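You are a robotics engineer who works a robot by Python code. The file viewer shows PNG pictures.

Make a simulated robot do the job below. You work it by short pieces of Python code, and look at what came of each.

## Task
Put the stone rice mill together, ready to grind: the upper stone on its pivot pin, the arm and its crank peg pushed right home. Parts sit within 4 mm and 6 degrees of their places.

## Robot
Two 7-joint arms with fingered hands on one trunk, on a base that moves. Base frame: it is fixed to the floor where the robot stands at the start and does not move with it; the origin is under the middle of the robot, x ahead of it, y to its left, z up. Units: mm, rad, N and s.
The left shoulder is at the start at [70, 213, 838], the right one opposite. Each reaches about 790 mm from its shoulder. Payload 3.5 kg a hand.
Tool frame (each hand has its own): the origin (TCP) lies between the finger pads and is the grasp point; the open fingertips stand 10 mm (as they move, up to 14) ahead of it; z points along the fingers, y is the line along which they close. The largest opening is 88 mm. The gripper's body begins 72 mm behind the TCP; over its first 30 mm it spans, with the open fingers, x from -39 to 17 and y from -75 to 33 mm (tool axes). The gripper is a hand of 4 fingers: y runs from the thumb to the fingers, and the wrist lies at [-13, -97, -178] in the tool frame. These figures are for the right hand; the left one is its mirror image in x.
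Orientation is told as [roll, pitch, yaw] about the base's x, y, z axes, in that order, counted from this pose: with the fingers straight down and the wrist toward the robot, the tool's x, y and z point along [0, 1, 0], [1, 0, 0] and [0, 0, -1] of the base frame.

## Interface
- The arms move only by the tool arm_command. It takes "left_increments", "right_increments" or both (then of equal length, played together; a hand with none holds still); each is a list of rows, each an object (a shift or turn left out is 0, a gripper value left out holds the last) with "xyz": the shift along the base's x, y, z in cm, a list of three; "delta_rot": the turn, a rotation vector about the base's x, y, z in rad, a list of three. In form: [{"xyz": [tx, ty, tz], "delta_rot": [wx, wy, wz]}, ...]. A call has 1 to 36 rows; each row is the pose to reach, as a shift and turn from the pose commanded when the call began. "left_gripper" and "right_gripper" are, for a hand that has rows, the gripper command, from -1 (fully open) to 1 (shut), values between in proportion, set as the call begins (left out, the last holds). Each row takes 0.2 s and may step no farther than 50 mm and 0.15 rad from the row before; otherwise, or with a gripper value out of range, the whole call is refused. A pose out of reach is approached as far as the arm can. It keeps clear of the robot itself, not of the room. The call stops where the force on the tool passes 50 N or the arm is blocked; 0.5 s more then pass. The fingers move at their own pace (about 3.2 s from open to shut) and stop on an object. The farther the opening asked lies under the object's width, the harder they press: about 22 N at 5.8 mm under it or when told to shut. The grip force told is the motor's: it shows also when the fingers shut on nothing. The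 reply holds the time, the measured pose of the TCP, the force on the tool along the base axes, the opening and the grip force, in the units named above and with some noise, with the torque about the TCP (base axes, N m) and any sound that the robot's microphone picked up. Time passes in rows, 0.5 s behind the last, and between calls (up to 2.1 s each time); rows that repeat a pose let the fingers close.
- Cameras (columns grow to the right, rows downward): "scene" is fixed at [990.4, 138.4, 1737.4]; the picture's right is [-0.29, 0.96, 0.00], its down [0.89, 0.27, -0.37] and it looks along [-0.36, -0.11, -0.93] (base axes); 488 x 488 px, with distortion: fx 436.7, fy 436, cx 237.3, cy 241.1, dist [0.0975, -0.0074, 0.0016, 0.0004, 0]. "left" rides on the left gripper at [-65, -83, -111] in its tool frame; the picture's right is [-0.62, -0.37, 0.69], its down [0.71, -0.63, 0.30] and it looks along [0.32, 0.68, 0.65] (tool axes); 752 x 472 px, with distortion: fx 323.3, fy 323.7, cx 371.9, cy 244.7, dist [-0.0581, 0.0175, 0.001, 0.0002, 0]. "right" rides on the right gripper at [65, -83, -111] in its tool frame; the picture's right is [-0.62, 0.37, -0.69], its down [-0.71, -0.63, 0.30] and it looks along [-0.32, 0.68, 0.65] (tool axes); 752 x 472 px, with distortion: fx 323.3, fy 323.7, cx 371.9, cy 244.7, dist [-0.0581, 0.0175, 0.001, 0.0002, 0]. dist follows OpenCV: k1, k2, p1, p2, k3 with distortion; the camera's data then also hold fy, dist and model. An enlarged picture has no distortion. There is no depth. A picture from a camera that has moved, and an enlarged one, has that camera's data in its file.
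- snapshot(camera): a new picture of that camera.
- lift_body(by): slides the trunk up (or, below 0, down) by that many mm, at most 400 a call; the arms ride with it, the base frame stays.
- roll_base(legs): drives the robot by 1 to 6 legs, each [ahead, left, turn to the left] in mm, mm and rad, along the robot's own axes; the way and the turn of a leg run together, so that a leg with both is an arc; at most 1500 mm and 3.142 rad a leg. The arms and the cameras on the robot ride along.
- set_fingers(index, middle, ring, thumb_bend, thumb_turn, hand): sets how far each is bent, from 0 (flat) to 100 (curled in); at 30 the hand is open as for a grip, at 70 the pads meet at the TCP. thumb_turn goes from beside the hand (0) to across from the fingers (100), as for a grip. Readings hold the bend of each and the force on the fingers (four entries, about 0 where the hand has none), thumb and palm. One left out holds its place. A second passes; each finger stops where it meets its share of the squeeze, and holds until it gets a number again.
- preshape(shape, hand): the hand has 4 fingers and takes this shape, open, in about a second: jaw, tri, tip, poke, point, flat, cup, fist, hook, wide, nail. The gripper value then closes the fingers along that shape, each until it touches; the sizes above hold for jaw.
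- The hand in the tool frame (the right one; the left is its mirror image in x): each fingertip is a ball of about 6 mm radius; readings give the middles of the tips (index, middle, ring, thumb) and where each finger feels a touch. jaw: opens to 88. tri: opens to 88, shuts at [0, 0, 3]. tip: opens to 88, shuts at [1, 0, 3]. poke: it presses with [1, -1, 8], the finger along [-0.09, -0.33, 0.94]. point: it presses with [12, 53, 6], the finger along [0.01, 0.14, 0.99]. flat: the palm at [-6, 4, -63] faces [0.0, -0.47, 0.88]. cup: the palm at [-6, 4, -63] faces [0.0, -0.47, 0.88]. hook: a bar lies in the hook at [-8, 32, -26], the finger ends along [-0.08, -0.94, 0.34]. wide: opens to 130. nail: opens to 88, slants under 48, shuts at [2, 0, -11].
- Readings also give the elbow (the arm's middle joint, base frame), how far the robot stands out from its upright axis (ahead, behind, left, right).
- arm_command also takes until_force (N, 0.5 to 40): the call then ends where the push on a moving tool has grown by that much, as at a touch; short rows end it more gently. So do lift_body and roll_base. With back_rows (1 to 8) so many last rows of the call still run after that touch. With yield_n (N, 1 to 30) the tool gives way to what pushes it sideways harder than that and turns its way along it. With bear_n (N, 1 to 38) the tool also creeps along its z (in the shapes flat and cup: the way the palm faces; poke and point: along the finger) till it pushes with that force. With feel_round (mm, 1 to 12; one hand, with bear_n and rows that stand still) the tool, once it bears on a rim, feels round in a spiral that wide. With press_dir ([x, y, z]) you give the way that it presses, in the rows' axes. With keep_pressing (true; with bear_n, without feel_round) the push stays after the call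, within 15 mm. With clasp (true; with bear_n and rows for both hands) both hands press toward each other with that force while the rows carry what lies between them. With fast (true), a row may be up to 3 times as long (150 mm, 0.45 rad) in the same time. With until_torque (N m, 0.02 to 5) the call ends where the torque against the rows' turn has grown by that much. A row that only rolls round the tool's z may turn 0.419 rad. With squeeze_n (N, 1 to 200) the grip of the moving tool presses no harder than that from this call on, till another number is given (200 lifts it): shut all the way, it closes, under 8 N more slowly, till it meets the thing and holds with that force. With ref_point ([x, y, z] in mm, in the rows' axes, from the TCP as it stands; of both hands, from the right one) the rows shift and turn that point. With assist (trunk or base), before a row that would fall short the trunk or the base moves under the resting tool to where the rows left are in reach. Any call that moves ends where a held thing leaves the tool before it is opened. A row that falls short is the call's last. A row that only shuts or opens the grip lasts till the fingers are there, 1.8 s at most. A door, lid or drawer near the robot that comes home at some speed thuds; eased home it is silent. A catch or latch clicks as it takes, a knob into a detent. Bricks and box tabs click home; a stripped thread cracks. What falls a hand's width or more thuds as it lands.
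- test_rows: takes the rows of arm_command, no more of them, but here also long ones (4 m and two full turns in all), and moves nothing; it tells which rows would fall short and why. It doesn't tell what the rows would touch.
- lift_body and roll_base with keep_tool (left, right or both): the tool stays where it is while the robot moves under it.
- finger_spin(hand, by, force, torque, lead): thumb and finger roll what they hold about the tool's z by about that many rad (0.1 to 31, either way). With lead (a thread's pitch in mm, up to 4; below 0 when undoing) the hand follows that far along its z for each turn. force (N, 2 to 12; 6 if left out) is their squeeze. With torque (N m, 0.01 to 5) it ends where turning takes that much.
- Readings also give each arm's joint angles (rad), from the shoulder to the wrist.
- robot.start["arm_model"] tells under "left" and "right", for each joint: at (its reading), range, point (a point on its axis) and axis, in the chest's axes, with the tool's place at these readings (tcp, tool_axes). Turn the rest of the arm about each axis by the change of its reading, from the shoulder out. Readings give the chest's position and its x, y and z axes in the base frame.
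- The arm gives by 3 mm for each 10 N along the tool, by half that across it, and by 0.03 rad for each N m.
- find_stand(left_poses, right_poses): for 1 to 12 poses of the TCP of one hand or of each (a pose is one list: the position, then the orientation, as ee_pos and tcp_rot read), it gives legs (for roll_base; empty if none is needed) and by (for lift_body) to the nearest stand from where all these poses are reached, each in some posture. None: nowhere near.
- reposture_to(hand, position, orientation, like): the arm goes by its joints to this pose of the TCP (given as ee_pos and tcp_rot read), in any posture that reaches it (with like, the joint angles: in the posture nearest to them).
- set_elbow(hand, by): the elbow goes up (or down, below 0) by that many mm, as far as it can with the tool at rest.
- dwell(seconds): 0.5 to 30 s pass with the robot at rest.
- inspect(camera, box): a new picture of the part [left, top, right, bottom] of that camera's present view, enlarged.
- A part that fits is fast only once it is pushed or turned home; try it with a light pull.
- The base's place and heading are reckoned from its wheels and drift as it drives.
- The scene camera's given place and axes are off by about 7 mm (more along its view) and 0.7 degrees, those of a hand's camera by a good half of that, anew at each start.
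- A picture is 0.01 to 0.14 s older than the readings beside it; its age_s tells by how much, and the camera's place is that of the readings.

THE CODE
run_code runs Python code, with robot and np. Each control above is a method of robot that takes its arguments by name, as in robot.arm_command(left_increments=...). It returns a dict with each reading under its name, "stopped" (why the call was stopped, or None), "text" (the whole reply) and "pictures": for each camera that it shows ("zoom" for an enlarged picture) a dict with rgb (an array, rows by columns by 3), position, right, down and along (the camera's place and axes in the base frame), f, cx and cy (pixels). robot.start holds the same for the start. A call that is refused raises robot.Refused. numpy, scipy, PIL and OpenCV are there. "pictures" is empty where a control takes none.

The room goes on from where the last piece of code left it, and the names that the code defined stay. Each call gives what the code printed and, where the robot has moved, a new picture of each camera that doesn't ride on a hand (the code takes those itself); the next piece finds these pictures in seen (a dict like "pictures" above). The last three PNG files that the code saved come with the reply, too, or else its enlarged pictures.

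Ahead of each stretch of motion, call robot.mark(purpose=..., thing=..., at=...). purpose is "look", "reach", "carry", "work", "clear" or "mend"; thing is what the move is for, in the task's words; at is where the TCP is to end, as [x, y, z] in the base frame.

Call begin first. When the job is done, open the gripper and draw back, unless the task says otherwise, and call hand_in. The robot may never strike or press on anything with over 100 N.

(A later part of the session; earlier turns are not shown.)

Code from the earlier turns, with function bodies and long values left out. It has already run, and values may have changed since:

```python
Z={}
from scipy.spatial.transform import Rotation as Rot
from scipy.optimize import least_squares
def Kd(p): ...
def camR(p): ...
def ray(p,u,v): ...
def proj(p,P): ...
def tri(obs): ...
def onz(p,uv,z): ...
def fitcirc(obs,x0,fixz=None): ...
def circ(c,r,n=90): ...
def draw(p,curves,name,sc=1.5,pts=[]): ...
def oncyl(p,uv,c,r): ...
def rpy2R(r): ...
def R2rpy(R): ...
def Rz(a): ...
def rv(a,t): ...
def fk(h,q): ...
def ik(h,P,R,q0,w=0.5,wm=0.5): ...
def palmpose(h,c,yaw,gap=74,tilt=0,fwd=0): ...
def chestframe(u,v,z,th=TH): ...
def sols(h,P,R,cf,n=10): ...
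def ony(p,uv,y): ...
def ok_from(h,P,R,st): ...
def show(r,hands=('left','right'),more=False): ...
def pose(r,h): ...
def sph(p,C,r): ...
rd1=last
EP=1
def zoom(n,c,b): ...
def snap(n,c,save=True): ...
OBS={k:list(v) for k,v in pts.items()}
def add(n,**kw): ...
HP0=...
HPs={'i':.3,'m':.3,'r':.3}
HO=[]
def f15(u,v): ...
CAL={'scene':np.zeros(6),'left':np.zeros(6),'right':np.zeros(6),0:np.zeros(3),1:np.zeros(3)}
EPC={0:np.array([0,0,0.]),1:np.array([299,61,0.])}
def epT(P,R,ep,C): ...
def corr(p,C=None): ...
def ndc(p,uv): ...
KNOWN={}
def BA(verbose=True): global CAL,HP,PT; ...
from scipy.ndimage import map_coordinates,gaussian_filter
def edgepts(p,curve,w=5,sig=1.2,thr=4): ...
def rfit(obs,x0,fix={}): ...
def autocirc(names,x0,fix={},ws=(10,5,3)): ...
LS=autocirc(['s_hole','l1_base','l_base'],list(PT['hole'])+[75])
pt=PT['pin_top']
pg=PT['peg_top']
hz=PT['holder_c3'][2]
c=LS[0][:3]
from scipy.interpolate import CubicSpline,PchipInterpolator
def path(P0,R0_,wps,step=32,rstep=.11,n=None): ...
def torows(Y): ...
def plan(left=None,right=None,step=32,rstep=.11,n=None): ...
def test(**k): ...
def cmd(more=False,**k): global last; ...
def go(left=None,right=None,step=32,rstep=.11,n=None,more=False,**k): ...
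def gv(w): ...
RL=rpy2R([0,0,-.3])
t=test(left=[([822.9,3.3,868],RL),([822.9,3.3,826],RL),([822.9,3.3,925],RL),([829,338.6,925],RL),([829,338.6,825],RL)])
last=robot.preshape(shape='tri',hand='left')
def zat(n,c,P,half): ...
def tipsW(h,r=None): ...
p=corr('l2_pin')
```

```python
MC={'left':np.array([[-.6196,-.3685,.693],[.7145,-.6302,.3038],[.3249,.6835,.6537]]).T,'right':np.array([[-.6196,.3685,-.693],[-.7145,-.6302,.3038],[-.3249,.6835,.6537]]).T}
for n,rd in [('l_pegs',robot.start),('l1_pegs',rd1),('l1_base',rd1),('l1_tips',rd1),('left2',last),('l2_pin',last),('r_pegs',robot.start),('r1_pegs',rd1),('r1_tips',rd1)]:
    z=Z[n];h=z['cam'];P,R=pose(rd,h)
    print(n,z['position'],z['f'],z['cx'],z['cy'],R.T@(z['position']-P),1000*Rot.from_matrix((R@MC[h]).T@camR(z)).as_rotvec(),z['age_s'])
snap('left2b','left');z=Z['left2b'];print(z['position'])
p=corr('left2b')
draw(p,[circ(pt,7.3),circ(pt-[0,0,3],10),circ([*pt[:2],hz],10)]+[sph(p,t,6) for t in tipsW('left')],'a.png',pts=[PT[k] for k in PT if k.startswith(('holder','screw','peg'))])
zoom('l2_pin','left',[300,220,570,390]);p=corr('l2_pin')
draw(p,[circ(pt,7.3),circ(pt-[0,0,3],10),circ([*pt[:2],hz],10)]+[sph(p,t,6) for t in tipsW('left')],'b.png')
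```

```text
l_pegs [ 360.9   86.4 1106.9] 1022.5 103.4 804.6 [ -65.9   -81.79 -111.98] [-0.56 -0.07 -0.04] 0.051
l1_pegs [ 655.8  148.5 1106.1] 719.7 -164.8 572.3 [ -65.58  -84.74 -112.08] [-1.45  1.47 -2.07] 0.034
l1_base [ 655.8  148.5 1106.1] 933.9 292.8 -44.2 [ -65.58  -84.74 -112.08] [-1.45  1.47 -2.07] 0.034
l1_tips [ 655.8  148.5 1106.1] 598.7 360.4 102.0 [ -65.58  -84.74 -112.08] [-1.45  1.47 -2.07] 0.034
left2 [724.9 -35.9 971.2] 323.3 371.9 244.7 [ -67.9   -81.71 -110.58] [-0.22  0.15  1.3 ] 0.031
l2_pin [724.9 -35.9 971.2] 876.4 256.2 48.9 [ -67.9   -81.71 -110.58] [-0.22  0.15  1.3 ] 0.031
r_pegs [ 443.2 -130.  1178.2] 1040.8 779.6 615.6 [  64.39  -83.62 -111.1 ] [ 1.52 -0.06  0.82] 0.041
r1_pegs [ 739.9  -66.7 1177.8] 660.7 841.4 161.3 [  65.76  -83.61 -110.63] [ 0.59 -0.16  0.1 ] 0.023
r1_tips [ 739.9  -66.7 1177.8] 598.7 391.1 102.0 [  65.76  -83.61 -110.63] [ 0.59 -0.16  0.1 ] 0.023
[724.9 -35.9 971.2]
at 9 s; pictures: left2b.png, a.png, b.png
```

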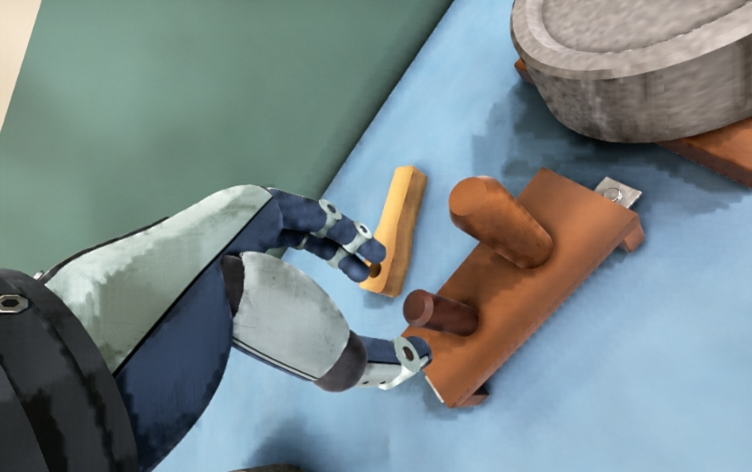

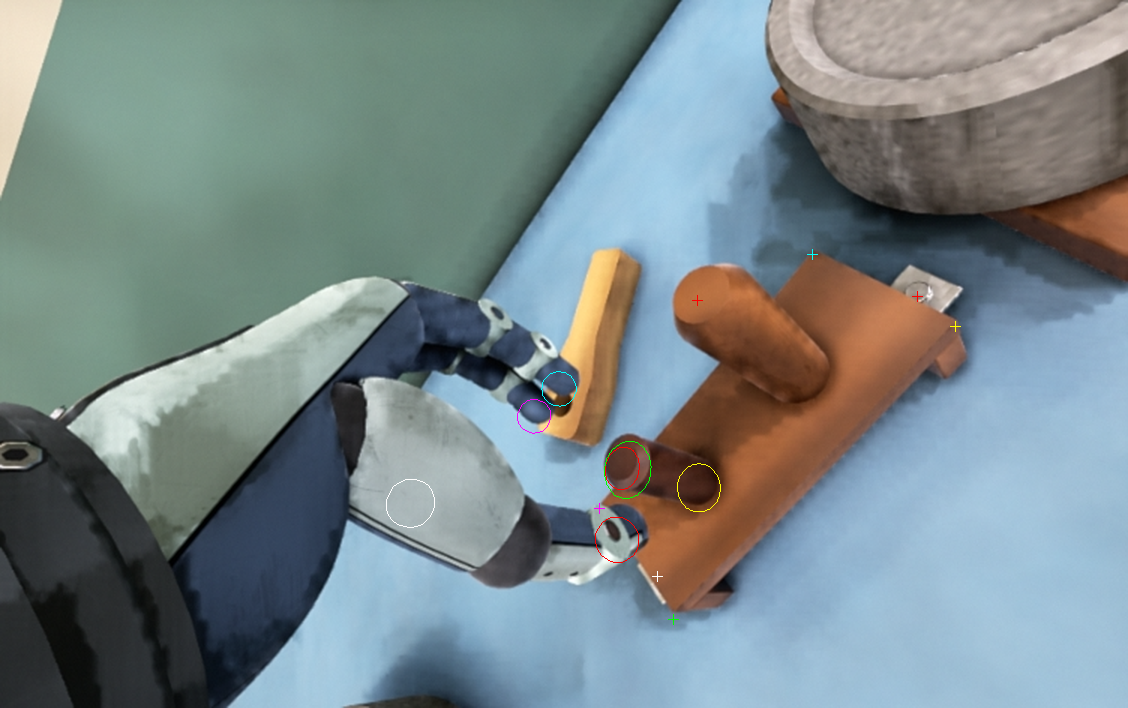

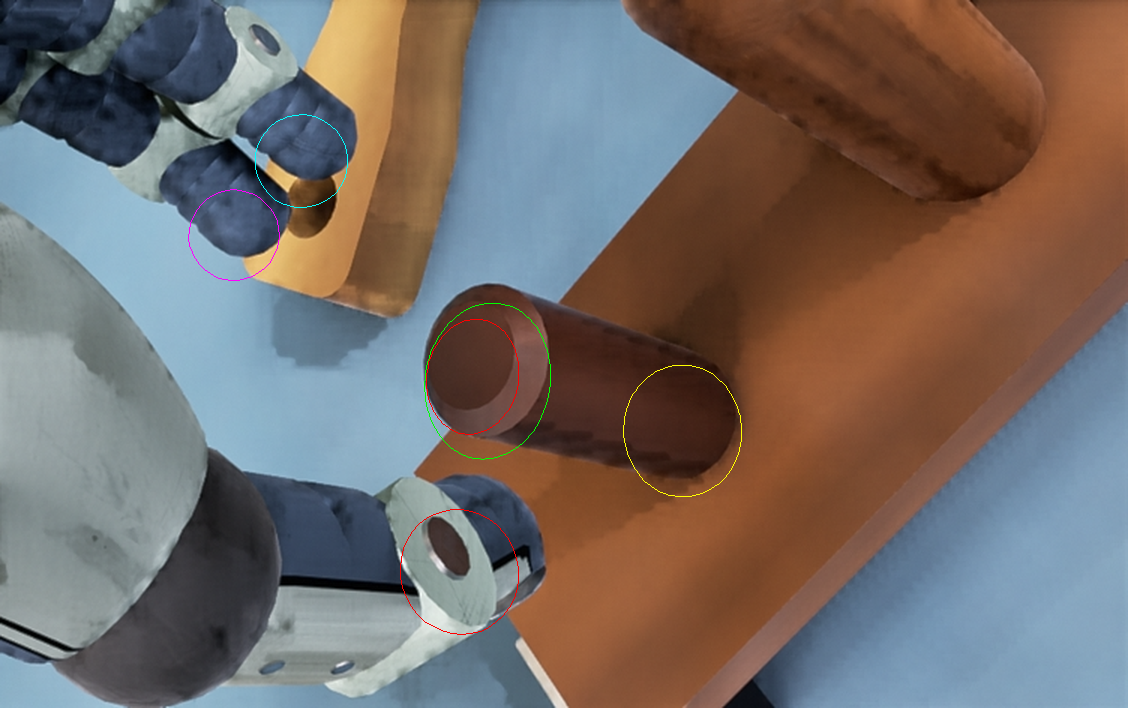

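```python
for h in MC:
    u,_,vt=np.linalg.svd(MC[h]);MC[h]=u@vt
MP={'left':np.array([-65,-83,-111.]),'right':np.array([65,-83,-111.])}
ST={}   # (hand,time) -> nominal pose, epoch
def station(h,rd,ep,pic=None):
    k=(h,rd['time_s'])
    if k not in ST or (pic is not None and not ST[k][3]):
        P,R=pose(rd,h)
        if pic is not None:
            R2=camR(pic)@MC[h].T;P2=pic['position']-R2@MP[h];P=(P+P2)/2;R=Rot.from_matrix([R,R2]).mean().as_matrix()
        ST[k]=(P,R,ep,pic is not None)
    return k
for n,z in Z.items():
    if 'rd' not in z: z['rd']=robot.start if z['ep']==0 else rd1
def stpose(k,C=None):
    C=C or CAL;P,R,ep,_=ST[k];d=C.get(k,np.zeros(6))
    return epT(P+d[:3],Rot.from_rotvec(d[3:]).as_matrix()@R,ep,C)
def corr(p,C=None):
    C=C or CAL
    if isinstance(p,str): p=Z[p]
    h=p['cam'];c=C[h]
    if h=='scene': P,R=np.array(p['position'],float),camR(p)
    else:
        Pt,Rt=stpose(station(h,p['rd'],p['ep'],p),C);P,R=Pt+Rt@MP[h],Rt@MC[h]
    P=P+R@c[:3];R=R@Rot.from_rotvec(c[3:]).as_matrix()
    return dict(p,position=P,right=R[:,0],down=R[:,1],along=R[:,2])
def here(h): return stpose(station(h,last,EP))
def tipsW(h):
    P,R=here(h);return np.array(last[h+'_fingertips'])@R.T+P
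def BA(verbose=True):
    global CAL,PT,HP
    names=[k for k in OBS if len(OBS[k])>1];hn=list(HP0);eps=[e for e in EPC if e!=EP]
    ob=[(i,n,ndc(Z[n],uv)) for i,k in enumerate(names) for n,uv in OBS[k]]
    pics=set(o[1] for o in ob)|set(o[0] for o in HO)
    sts=set(station(Z[n]['cam'],Z[n]['rd'],Z[n]['ep'],Z[n]) for n in pics if Z[n]['cam']!='scene')
    hob=[(n,h,station(h,rd,ep),hn.index(k),ndc(Z[n],uv)) for n,h,rd,ep,k,uv in HO]
    sts=sorted(sts|set(o[2] for o in hob));keys=['scene','left','right']+sts
    x0=np.r_[np.concatenate([CAL.get(k,np.zeros(6)) for k in keys]),np.zeros(3*len(eps)),np.concatenate([tri([(Z[a],uv) for a,uv in OBS[k]])[0] for k in names]),np.concatenate([HP.get(k,HP0[k]) for k in hn])]
    def un(x):
        C={k:x[6*i:6*i+6] for i,k in enumerate(keys)};C[EP]=np.zeros(3);j=6*len(keys)
        for e in eps: C[e]=x[j:j+3];j+=3
        return C,x[j:j+3*len(names)].reshape(-1,3),x[j+3*len(names):].reshape(-1,3)
    def res(x,raw=False):
        C,P,H=un(x);cp={};sp={k:stpose(k,C) for k in set(o[2] for o in hob)}
        for n in pics:
            c=corr(n,C);cp[n]=(c['position'],np.array([c['right'],c['down'],c['along']]))
        o=[];rw=[]
        def one(n,X,xy,lab):
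            q=cp[n][1]@(X-cp[n][0]);e=(q[:2]/q[2]-xy)*q[2];s=np.hypot(.2,q[2]*.9/Z[n]['f']);o.extend(e/s);rw.append((lab,n,e))
        for i,n,xy in ob: one(n,P[i],xy,names[i])
        for n,h,k,j,xy in hob:
            Pt,Rt=sp[k];one(n,Pt+Rt@(H[j]*[-1 if h=='left' else 1,1,1]),xy,hn[j])
        if raw: return rw
        o.extend(C['scene']/[5,5,8,.008,.008,.008])
        for h in('left','right'): o.extend(C[h]/[2.2,2.2,3.5,.0045,.0045,.0045])
        for k in sts: o.extend(C[k]/[.9,.9,.9,.0015,.0015,.0015])
        for e in eps: o.extend(C[e]/[5,5,.006])
        for j,k in enumerate(hn): o.extend((H[j]-HP0[k])/HPs.get(k,30))
        for k,(X,s) in KNOWN.items(): o.extend((P[names.index(k)]-X)/s)
        return np.array(o)
    s=least_squares(res,x0,x_scale='jac',loss='soft_l1',f_scale=2,max_nfev=15)
    CAL,P,H=un(s.x);PT=dict(zip(names,P));HP=dict(zip(hn,H))
    if verbose:
        for k,v in CAL.items(): print(k,np.round(v[:3],1).tolist(),np.round(v[3:]*1000,1).tolist())
        print({k:a.round(1).tolist() for k,a in PT.items()})
    rw=res(s.x,True);print('rms',np.sqrt(np.mean([e**2 for _,_,e in rw])),[(a,b,e.round(1).tolist()) for a,b,e in rw if np.linalg.norm(e)>1.2])
zoom('l2_hold','left',[395,155,655,415])
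draw(corr('l2_hold'),[],'a.png',2)
zat('s2_lhand','scene',[815,10,920],41)
draw(corr('s2_lhand'),[],'b.png',2)
```

```text
at 9 s; pictures: a.png, b.png
```

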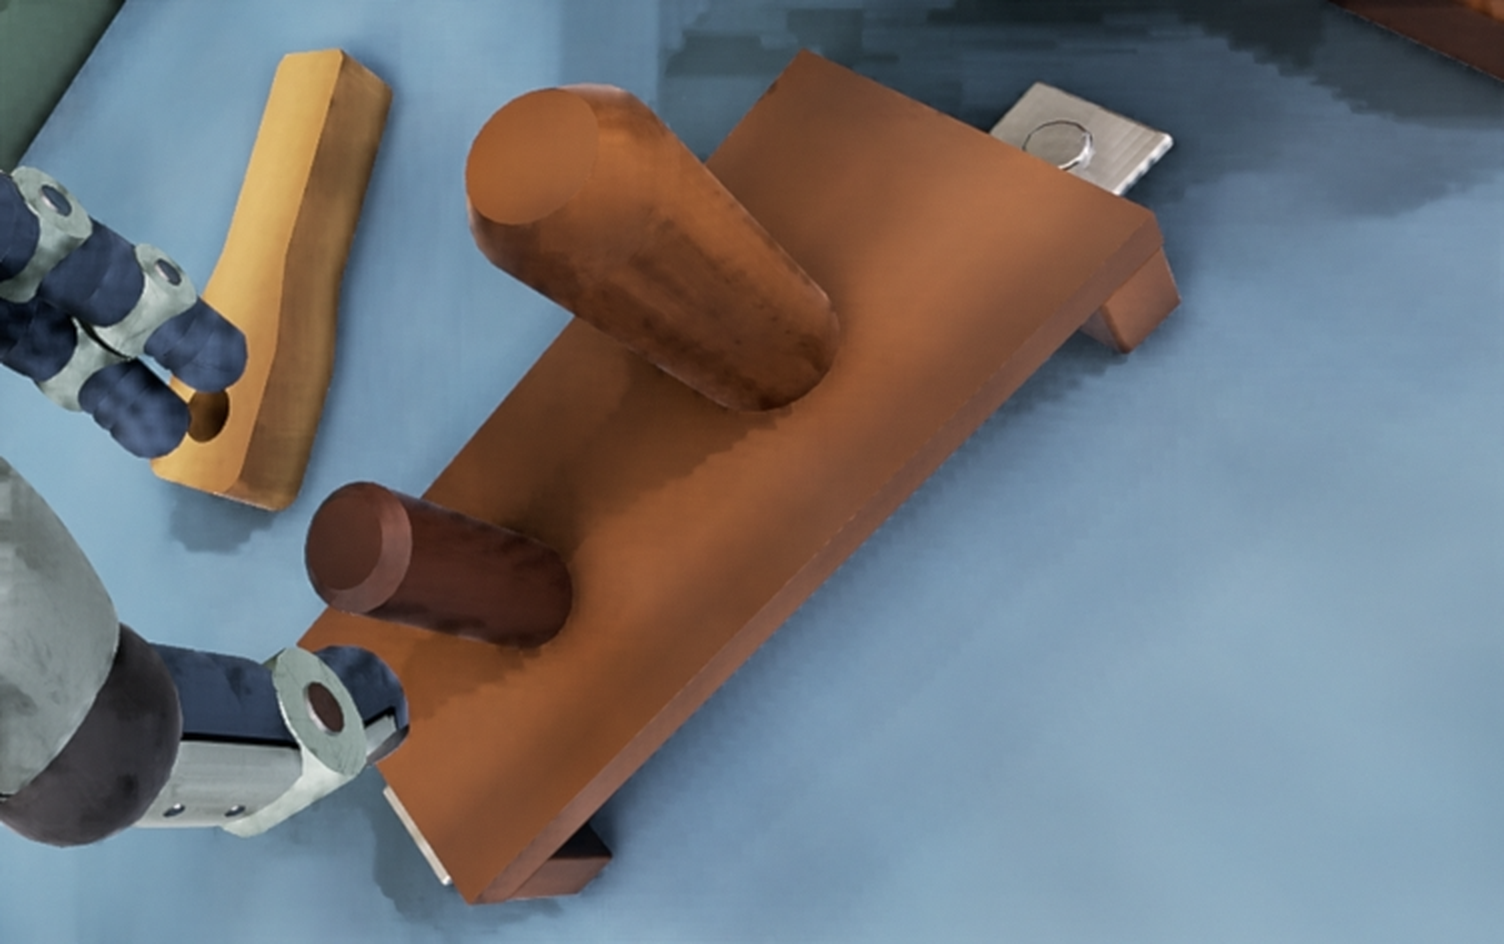

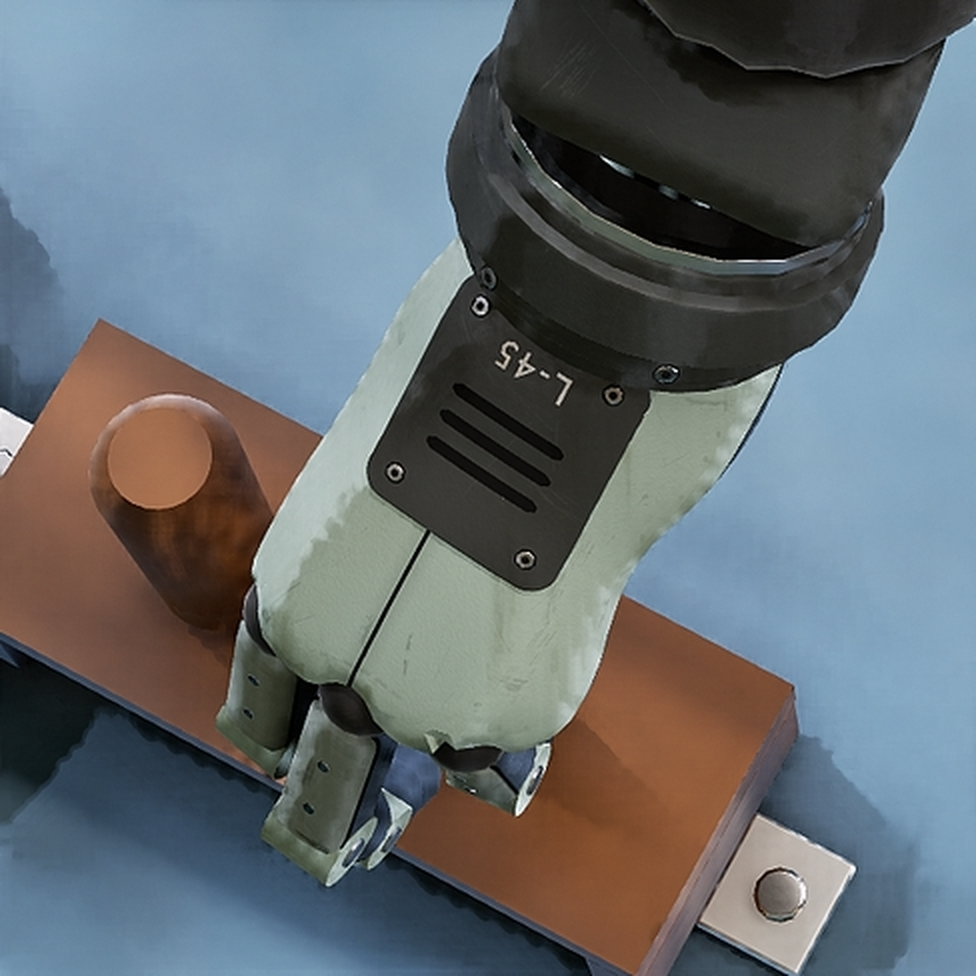

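```python
def fs(uv,s): return ((uv[0]+.5)/s-.5,(uv[1]+.5)/s-.5)
def adds(n,s,**kw): add(n,**{k:fs(v,s) for k,v in kw.items()})
def addh(n,h,s,**kw):
    for k,v in kw.items(): HO.append((n,h,Z[n]['rd'],Z[n]['ep'],k,fs(v,s)))
adds('l2_hold',2,pin_top=(345,542),peg_top=(531.5,156),holder_c1=(470,903),holder_c2=(1153,211),holder_c3=(803,48))
adds('s2_lhand',2,peg_top=(159,457.5),holder_c1=(792,684),holder_c2=(100,319),screwL=(781,893))
addh('s2_lhand','left',2,sa=(394.5,471),sb=(525.5,559),sc=(480.5,305.5),sd=(613.5,394.5))
HP0['i2']=np.array([7.2,28,2.9]);HP0['m2']=np.array([-7.2,28.2,3]);HPs['i2']=HPs['m2']=.5
addh('l2_hold','left',2,i2=(211,352),m2=(153,419))
BA()
P,R=here('left');print(P,R2rpy(R),'pin in tool',R.T@(PT['pin_top']-P))
def fkW(h,r=None):
    r=r or last;p,R,_=fk(h,r[h+'_joint angles']);A=np.array(r['chest axes']).T;return A@p+r['chest position'],A@R
print(fkW('left')[0])
```

```text
scene [3.5, 7.9, 4.6] [2.6, 1.0, 8.1]
left [0.3, 0.9, -2.3] [-5.1, 1.8, 3.0]
right [1.5, -1.4, -2.1] [0.9, -4.3, 3.3]
('left', 0.0) [-0.2, -0.1, -0.1] [0.7, 0.3, -0.1]
('left', 4.7) [0.2, -0.6, 0.2] [-0.3, 0.1, -0.4]
('left', 8.9) [-0.1, -0.1, -0.1] [-0.2, -0.3, 0.5]
('right', 0.0) [0.2, 0.2, 0.3] [-0.5, -0.1, 0.1]
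('right', 4.7) [-0.1, -0.8, -0.2] [1.0, 0.6, -0.2]
1 [0.0, 0.0, 0.0] []
0 [0.2, 0.5, 0.0] []
{'pin_top': [822.7, 2.6, 835.3], 'peg_top': [811.3, -56.1, 859.3], 'arm_hole': [934.4, 18.8, 765.6], 'holder_c1': [802.0, 52.3, 780.6], 'holder_c2': [773.2, -94.0, 781.4], 'holder_c3': [832.1, -105.7, 781.1], 'holder_c4': [860.7, 40.6, 781.2], 'screwL': [833.6, 58.6, 747.1], 'screwR': [800.2, -111.7, 746.8], 'feed': [853.3, -211.6, 818.9], 'tfar': [1055.8, -340.4, 742.8], 'hole': [827.7, 336.8, 810.5]}
rms 0.32499913761184707 [('sb', 's_lhand', [1.2, -0.6])]
[822.31   3.48 859.69] [-0.    0.01 -0.3 ] pin in tool [-0.68  0.76 24.36]
[820.85   3.35 860.85]
at 9 s; pictures: none, as the robot has not moved
```

```python
def here(h):
    k=(h,last['time_s'])
    if k not in ST or not ST[k][3]: station(h,last,EP,snap('_',h,False))
    return stpose(k)
def plan(left=None,right=None,step=32,rstep=.11,n=None):
    W={h:w for h,w in(('left',left),('right',right)) if w}
    n=n or max(len(path(*here(h),w,step,rstep)) for h,w in W.items())
    return {h+'_increments':torows(path(*here(h),w,step,rstep,n)) for h,w in W.items()}
still=lambda n:[dict(xyz=[0,0,0])]*n
go(left=[([822.7,2.7,827.5],RL)],step=14,left_gripper=gv(34))
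cmd(left_increments=still(1),left_gripper=1,more=True)
zoom('l3','left',[300,220,570,390]);p=corr('l3');pt=PT['pin_top']
draw(p,[circ(pt,7.3),circ(pt-[0,0,3],10),circ([*pt[:2],hz],10)]+[sph(p,t,6) for t in tipsW('left')],'b.png')
```

```text
t 10.3 stopped: None base [299.2, 61.6, 0.003] chest [297.9, 61.2, 935.7]
left [822.0, 2.8, 827.6] [-0.004, -0.002, -0.297] F [-0.3, 0.2, -0.4] T [-0.02, -0.02, 0.0] w 33.8 g 0.0 q [2.332, -0.003, 1.03, 1.609, 0.843, -0.099, -0.18] elb [589.5, 251.1, 1125.5]
extra {"left joints allow a turn about the tool's z of": [2.094, -0.524]}
t 12.2 stopped: None base [299.2, 61.6, 0.003] chest [297.8, 61.2, 935.7]
left [822.0, 2.8, 827.9] [-0.004, -0.002, -0.297] F [0.3, 0.1, 0.3] T [-0.01, 0.0, -0.02] w 13.5 g 15.6 q [2.332, -0.003, 1.03, 1.609, 0.843, -0.101, -0.182] elb [588.8, 248.9, 1129.1]
    tri bend [66.0, 65.0, 98.0, 63.0, 100.0] ff [5.9, 8.6, 0.1, 0.0, 13.7, 0.0] tips [[-7.7, 10.7, 3.3], [7.8, 11.6, 3.6], [21.7, -5.9, -49.2], [-0.7, -13.5, 1.8]]
extra {'left_mean force': [0.04, -0.02, 0.26], 'left_touch': [[-4.9, 7.9, 3.2], [5.8, 9.3, 3.1], None, [-0.9, -8.8, 3.1]], 'right_mean force': [-0.1, 0.2, 0.09], "left joints allow a turn about the tool's z of": [2.094, -0.524]}
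at 12 s; pictures: scene, b.png
```

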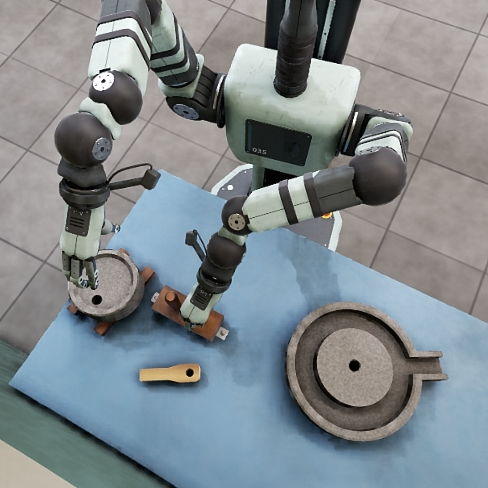

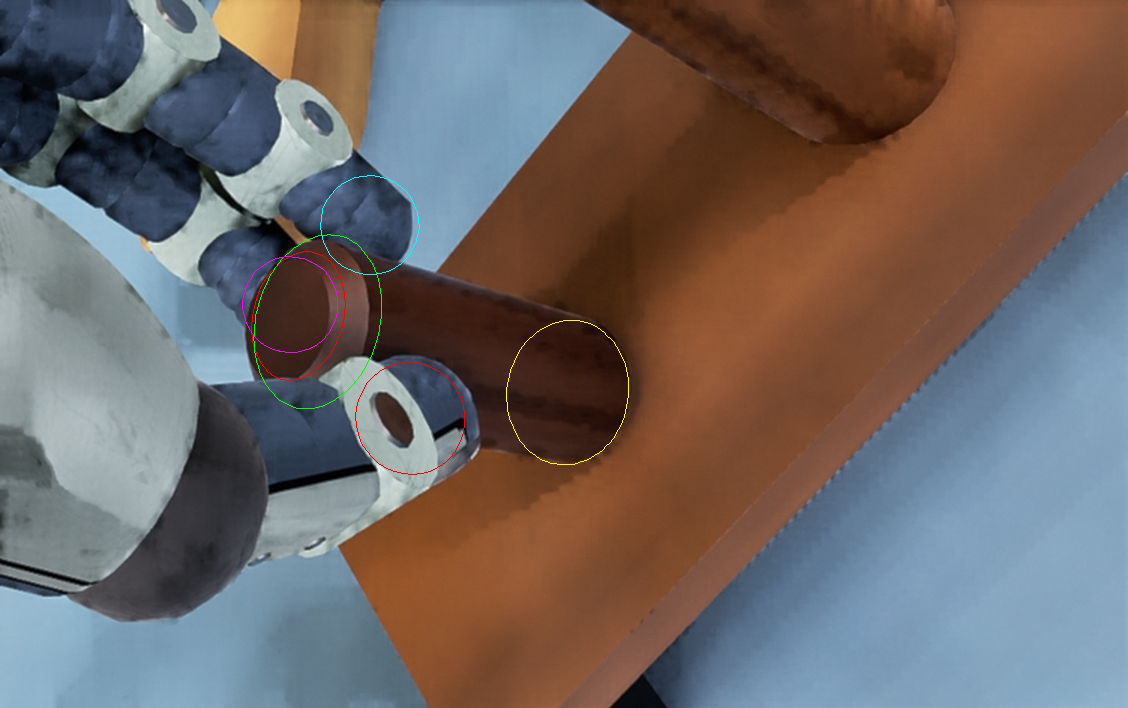

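```python
robot.mark(purpose='carry',thing='pivot pin',at=[828,337,832])
P,R=here('left')
go(left=[(P+[0,0,25],R),(P+[0,0,52],R),(P+[0,15,80],R),(P+[1,70,98],R),([827,270,925],RL),([828,337.5,912],RL)],step=26,more=True)
snap('left4','left',False)
zoom('l4','left',[330,230,570,410]);p=corr('l4');c=PT['hole']
draw(p,[circ(c,12.5),circ(c,75)],'a.png',2)
zat('s4','scene',[828,337,890],55);draw(corr('s4'),[circ(c,12.5),circ(c,75)],'b.png',2)
```

```text
t 17.1 stopped: None base [299.2, 61.6, 0.003] chest [298.4, 62.1, 936.3]
left [828.9, 338.0, 911.1] [0.002, -0.001, -0.305] F [-0.4, 0.8, 0.5] T [0.01, 0.0, 0.0] w 11.5 g 15.6 q [2.676, 0.813, 0.703, 1.717, 0.885, -0.367, -0.946] elb [480.0, 476.3, 1121.3]
    tri bend [66.0, 65.0, 100.0, 64.0, 100.0] ff [6.8, 13.2, 0.0, 0.1, 14.5, 0.0] tips [[-8.4, 9.7, 3.3], [7.2, 11.7, 2.5], [21.3, -3.6, -54.6], [-0.7, -13.5, 1.8]]
extra {'left_touch': [[-5.7, 6.7, 3.0], [5.2, 9.7, 4.1], None, [-1.4, -9.2, 2.7]], "left joints allow a turn about the tool's z of": [1.92, -2.094]}
at 17 s; pictures: scene, a.png, b.png
```

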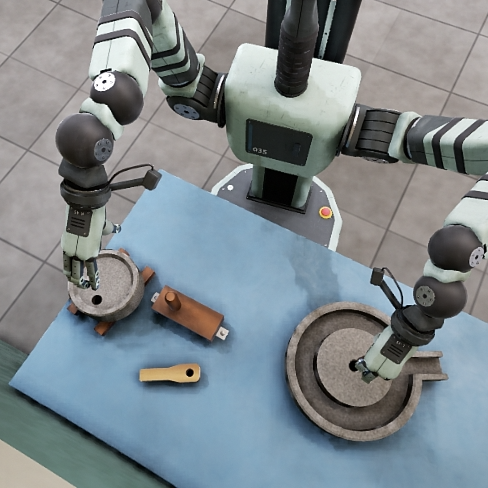

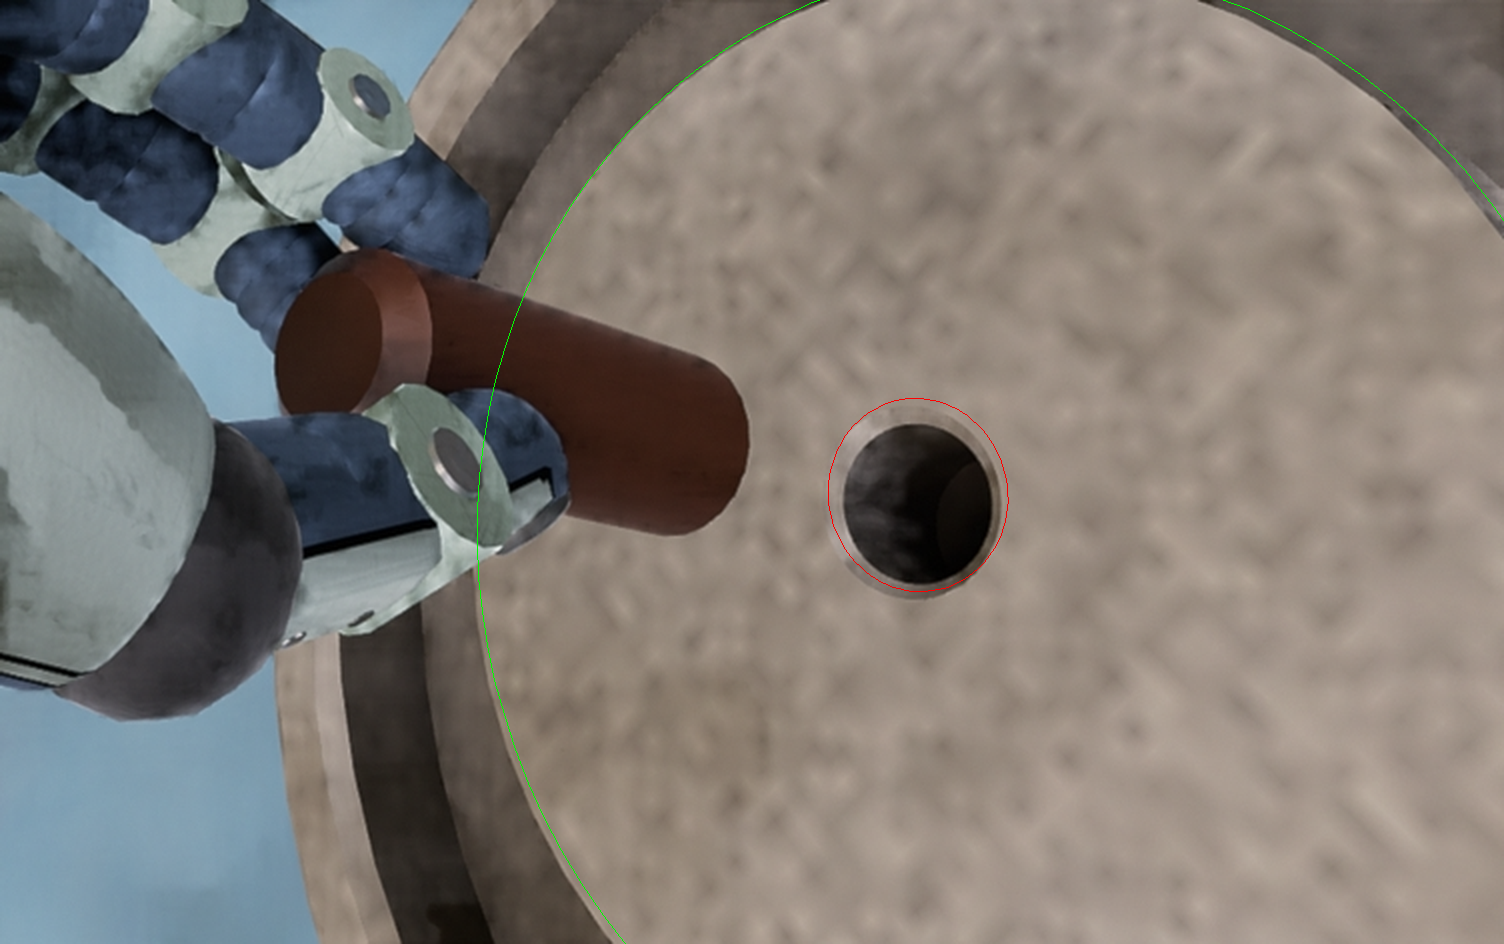

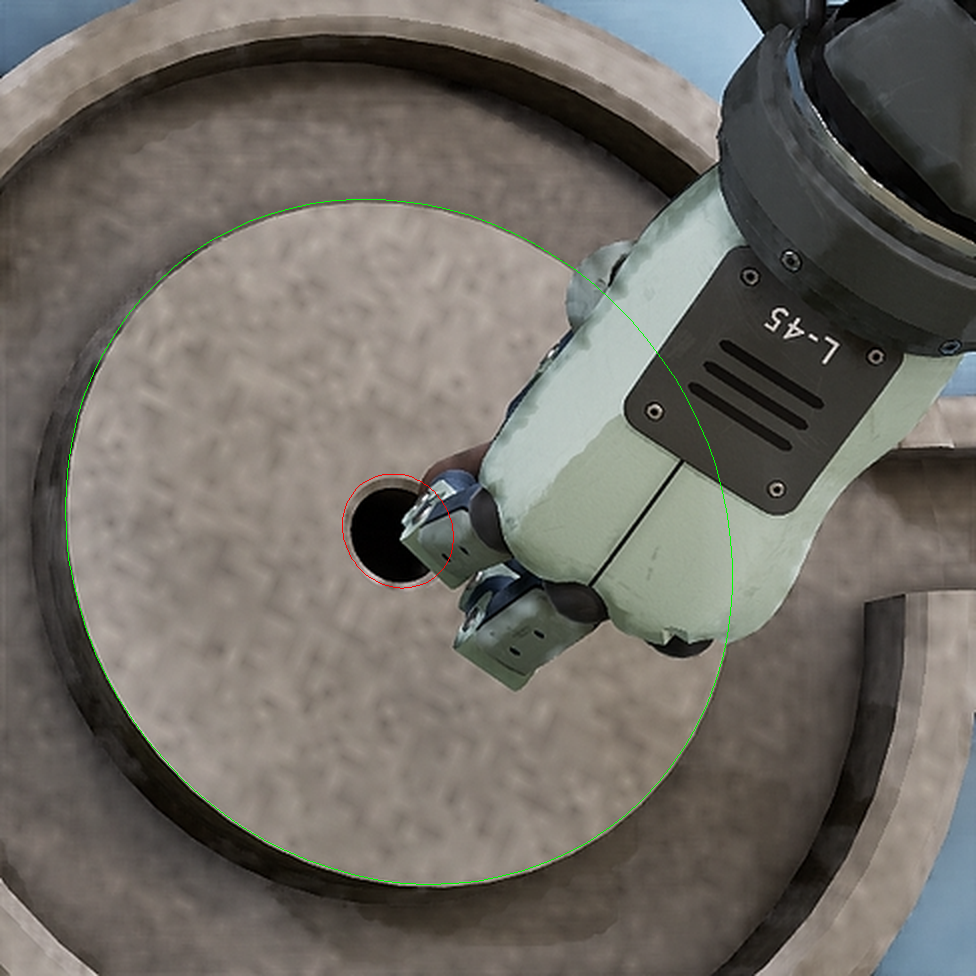

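```python
addh('s4','left',2,sa=(654.5,411),sb=(777,489),sc=(750.5,276.5),sd=(876,356.5))
zoom('l4w','left',[380,200,640,450])
for n in ['l4w','s_hole','l1_base']:
    x,e,m=autocirc([n],list(PT['hole'])+[75],{3:75});print(n,x,e,m)
    add(n,hole=tuple(proj(corr(n),x[:3])[0]))
BA()
def frame(a):
    a=np.array(a,float)/np.linalg.norm(a);b=np.cross(a,[1,0.1,0]);b/=np.linalg.norm(b);return a,b,np.cross(a,b)
def circ3(c,a,r,n=60):
    a,b,d=frame(a);t=np.linspace(0,2*np.pi,n);return c+r*(np.outer(np.cos(t),b)+np.outer(np.sin(t),d))
def sil(p,c,a,r,s0,s1,n=20):
    a=a/np.linalg.norm(a);v=p['position']-c;v=v-a*(v@a);D=np.linalg.norm(v);v/=D;w=np.cross(a,v)
    return [c+np.outer(np.linspace(s0,s1,n),a)+r*(v*r/D+sg*w*np.sqrt(1-(r/D)**2)) for sg in(1,-1)]
def dcurve(p,curve,uvs):
    q=proj(p,curve);A=q[:-1];B=q[1:]-A;o=[]
    for u in np.array(uvs,float):
        t=np.clip(((u-A)*B).sum(1)/(B*B).sum(1),0,1);e=u-A-B*t[:,None];i=np.linalg.norm(e,axis=1).argmin()
        o.append(np.linalg.norm(e[i])*np.sign(B[i,0]*e[i,1]-B[i,1]*e[i,0]))
    return o
p=corr('l4');P,R=here('left')
top=[fs(u,2) for u in[(381,330),(372,292),(345,274),(310,290),(284,330),(276,370),(372,378)]]
ch=[fs(u,2) for u in[(432,330),(422,282),(427,372),(380,250)]]
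s1=[fs(u,2) for u in[(420,262),(500,289),(600,322),(690,353)]];s2=[fs(u,2) for u in[(575,518),(650,533)]]
bot=[fs(u,2) for u in[(735,385),(749,440),(738,490),(705,526)]]
def mk(x):
    c=x[:3];a=np.array([x[3],x[4],-1.]);a/=np.linalg.norm(a)
    return [circ3(c,a,x[6]),circ3(c+3*a,a,10),circ3(c+x[5]*a,a,10)]+sil(p,c,a,10,0,60),a
def f(x):
    cs,a=mk(x);ss=sorted(cs[3:],key=lambda s:proj(p,s)[:,1].mean())
    g=R.T@(x[:3]+a*12-P)
    return np.r_[dcurve(p,cs[0],top),dcurve(p,cs[1],ch),dcurve(p,cs[2],bot),dcurve(p,ss[0],s1),dcurve(p,ss[1],s2),(g[:2]-[0,-.3])/.5,(x[6]-7)/.2]
s=least_squares(f,np.r_[P+[0,0,8],0,0,52,7]);print(s.x,s.x[3:5]*57.3,np.std(s.fun));cs,a=mk(s.x)
print('TCP',P,'bottom',s.x[:3]+54*a,'hole',PT['hole']);draw(p,cs+[circ(PT['hole'],12.3),circ(PT['hole']-[0,0,30],10.3)],'a.png',2)
pinfit=s.x
```

```text
l4w [827.84 338.04 810.81  75.  ] 0.06 104
s_hole [827.97 337.42 808.67  75.  ] 0.09 121
l1_base [828.13 337.52 811.03  75.  ] 0.1 91
scene [6.0, 4.8, 4.0] [-1.1, -1.5, 7.1]
left [0.5, 1.3, -1.7] [-3.1, 0.8, 1.9]
right [1.4, -1.3, -1.5] [2.1, -3.3, 3.5]
('left', 0.0) [-0.2, -0.2, -0.5] [1.1, 0.7, -0.1]
('left', 4.7) [-0.3, -0.0, 0.3] [-0.8, -0.7, -0.4]
('left', 8.9) [0.2, 0.2, 0.1] [-0.1, 0.1, 0.7]
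('left', 17.1) [0.4, -0.2, -0.2] [0.2, 0.1, 0.0]
('right', 0.0) [0.2, 0.2, 0.2] [-0.4, -0.1, -0.1]
('right', 4.7) [-0.3, -0.2, 0.1] [1.1, 0.2, 0.2]
1 [0.0, 0.0, 0.0] []
0 [0.0, 0.4, 0.0] []
{'pin_top': [823.3, 3.0, 835.2], 'peg_top': [811.8, -55.8, 859.2], 'arm_hole': [935.2, 19.2, 765.6], 'holder_c1': [802.7, 52.7, 780.3], 'holder_c2': [774.0, -93.8, 781.2], 'holder_c3': [832.9, -105.4, 781.0], 'holder_c4': [861.4, 41.0, 781.1], 'screwL': [834.3, 59.0, 747.0], 'screwR': [801.1, -111.4, 746.5], 'feed': [854.2, -211.4, 818.7], 'tfar': [1057.4, -340.2, 742.6], 'hole': [828.4, 337.7, 811.2]}
rms 0.32054276971321094 [('tfar', 'sc', [0.8, -1.2]), ('sb', 's_lhand', [1.3, -0.6]), ('sd', 's_lhand', [1.2, -0.1])]
[828.91 338.89 919.36  -0.05  -0.02  50.61   6.87] [-2.69 -1.12] 0.5870862962924728
TCP [828.41 337.82 910.9 ] bottom [826.38 337.84 865.43] hole [828.4  337.7  811.18]
at 17 s; pictures: a.png
```

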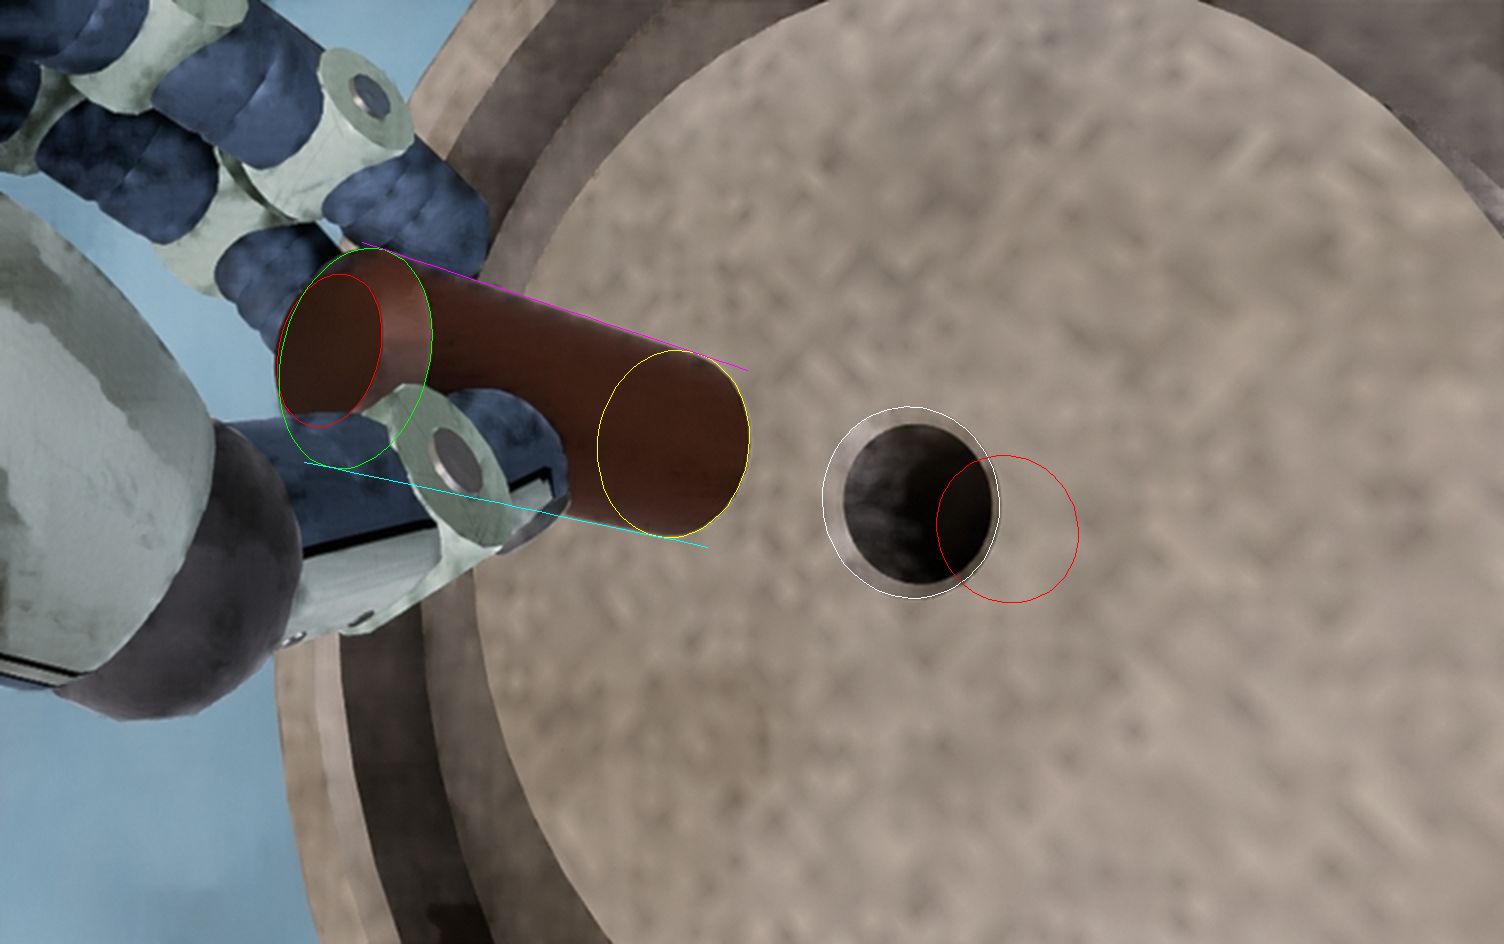

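```python
def align(a,b,k=1):
    ax=np.cross(a,b);return Rot.from_rotvec(k*ax/np.linalg.norm(ax)*np.arccos(np.clip(a@b,-1,1))).as_matrix()
Q=align(a,np.array([0,0,-1.]),.85);R1=Q@R;off=Q@(P-(pinfit[:3]+54*a))
H=PT['hole'].copy()
go(left=[(H+off+[0,0,22],R1),(H+off+[0,0,4],R1)],step=16)
zoom('l5','left',[330,230,570,410]);p=corr('l5')
draw(p,[circ(H,12.3),circ(H+[0,0,7],10),circ(H+[0,0,55],10)],'a.png',2)
```

```text
t 18.8 stopped: None base [299.2, 61.6, 0.003] chest [298.4, 62.1, 936.4]
left [827.5, 336.1, 860.8] [0.025, -0.035, -0.305] F [0.0, -0.6, 0.1] T [0.0, -0.03, -0.01] w 11.6 g 15.1 q [2.602, 0.892, 0.7, 1.848, 0.822, -0.176, -0.934] elb [486.7, 491.2, 1098.2]
extra {'left_touch': [[-5.5, 7.1, 3.8], [7.4, 8.8, 3.4], None, [-0.5, -8.6, 3.5]], "left joints allow a turn about the tool's z of": [3.84, -2.269]}
at 19 s; pictures: scene, a.png
```

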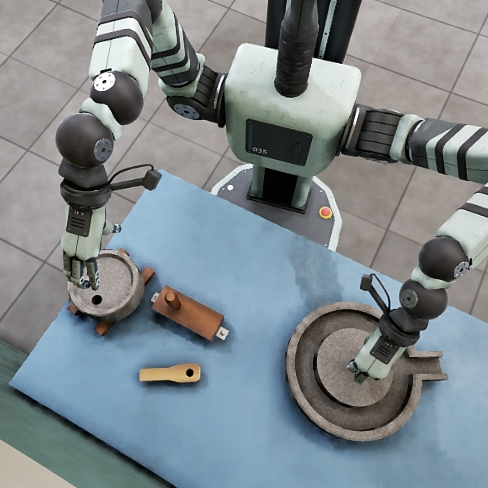

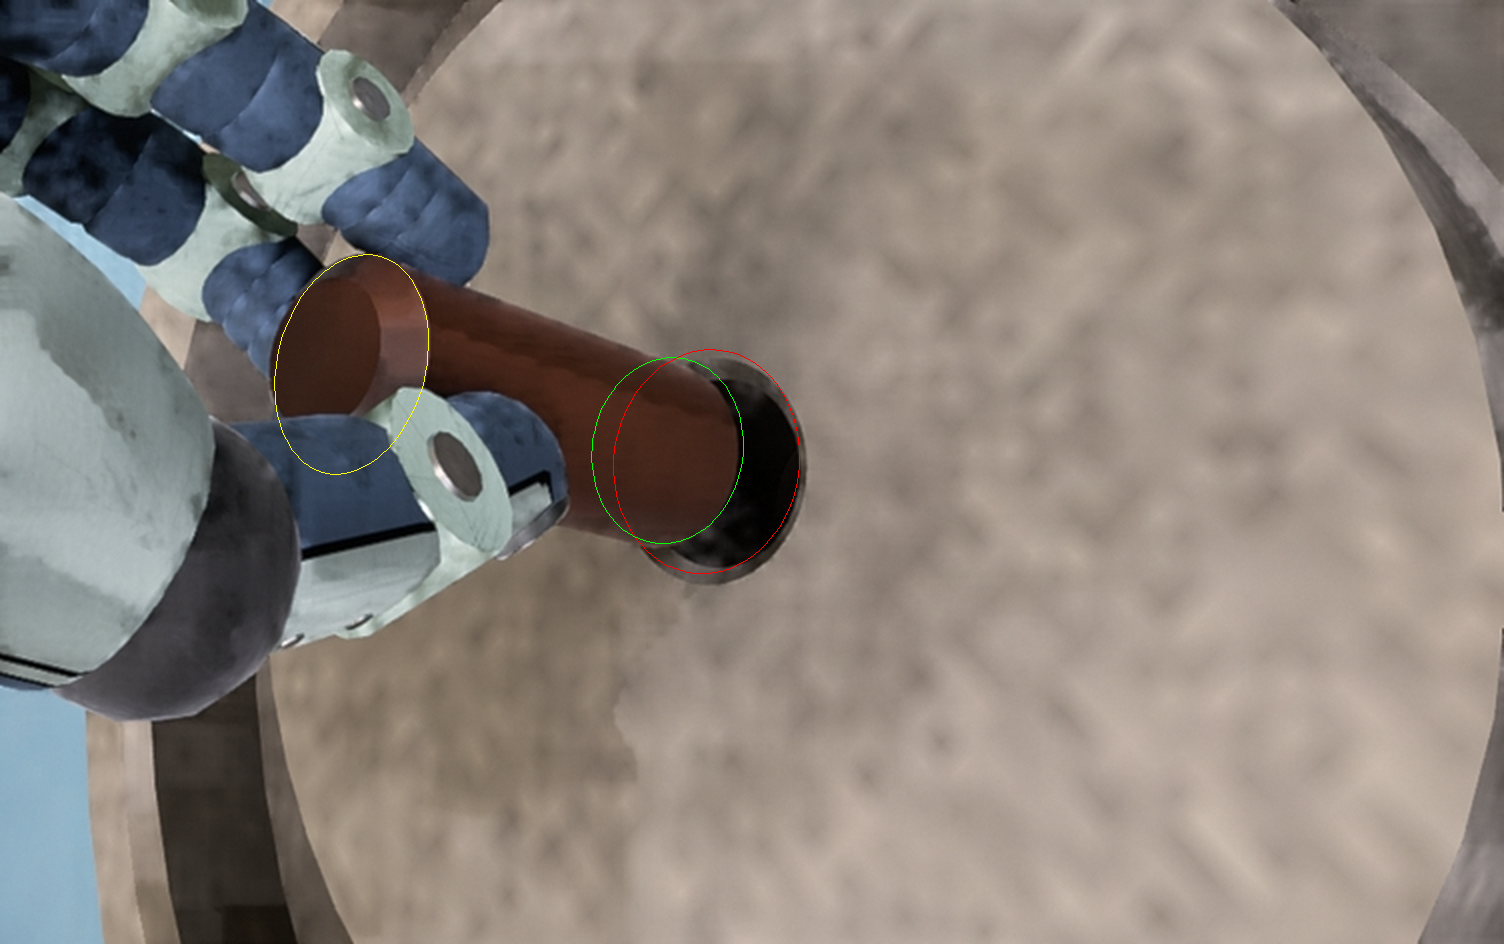

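```python
def line(d,n,w=None): return torows([np.r_[np.array(d,float)*(i+1)/n,np.array(w if w is not None else [0,0,0.])*(i+1)/n] for i in range(n)])
cmd(left_increments=line([0,0,-38],10),until_force=9,more=True)
print(here('left')[0])
zoom('l6','left',[330,230,570,410]);p=corr('l6')
draw(p,[circ(H,12.3),circ(H+[0,0,21],10),circ(H+[0,0,24],7)],'a.png',2)
```

```text
t 21.3 stopped: None base [299.2, 61.7, 0.003] chest [296.6, 61.3, 937.4]
left [828.8, 337.2, 826.7] [0.029, -0.04, -0.306] F [-1.7, 1.9, 7.5] T [0.01, 0.04, 0.02] w 10.8 g 22.5 q [2.539, 0.916, 0.668, 1.887, 0.757, -0.091, -0.941] elb [491.8, 496.7, 1083.3]
    tri bend [68.0, 65.0, 100.0, 64.0, 100.0] ff [12.0, 20.1, 0.0, 0.0, 23.6, 0.1] tips [[-6.8, 9.2, 3.2], [4.6, 12.0, 2.4], [21.3, -3.6, -54.6], [-0.2, -13.9, 3.7]]
extra {'left_touch': [[-4.8, 7.2, 2.9], [2.3, 8.9, 2.3], None, [0.1, -11.6, 2.3]], "left joints allow a turn about the tool's z of": [3.665, -4.712]}
[829.41 336.19 826.38]
at 21 s; pictures: scene, a.png
```

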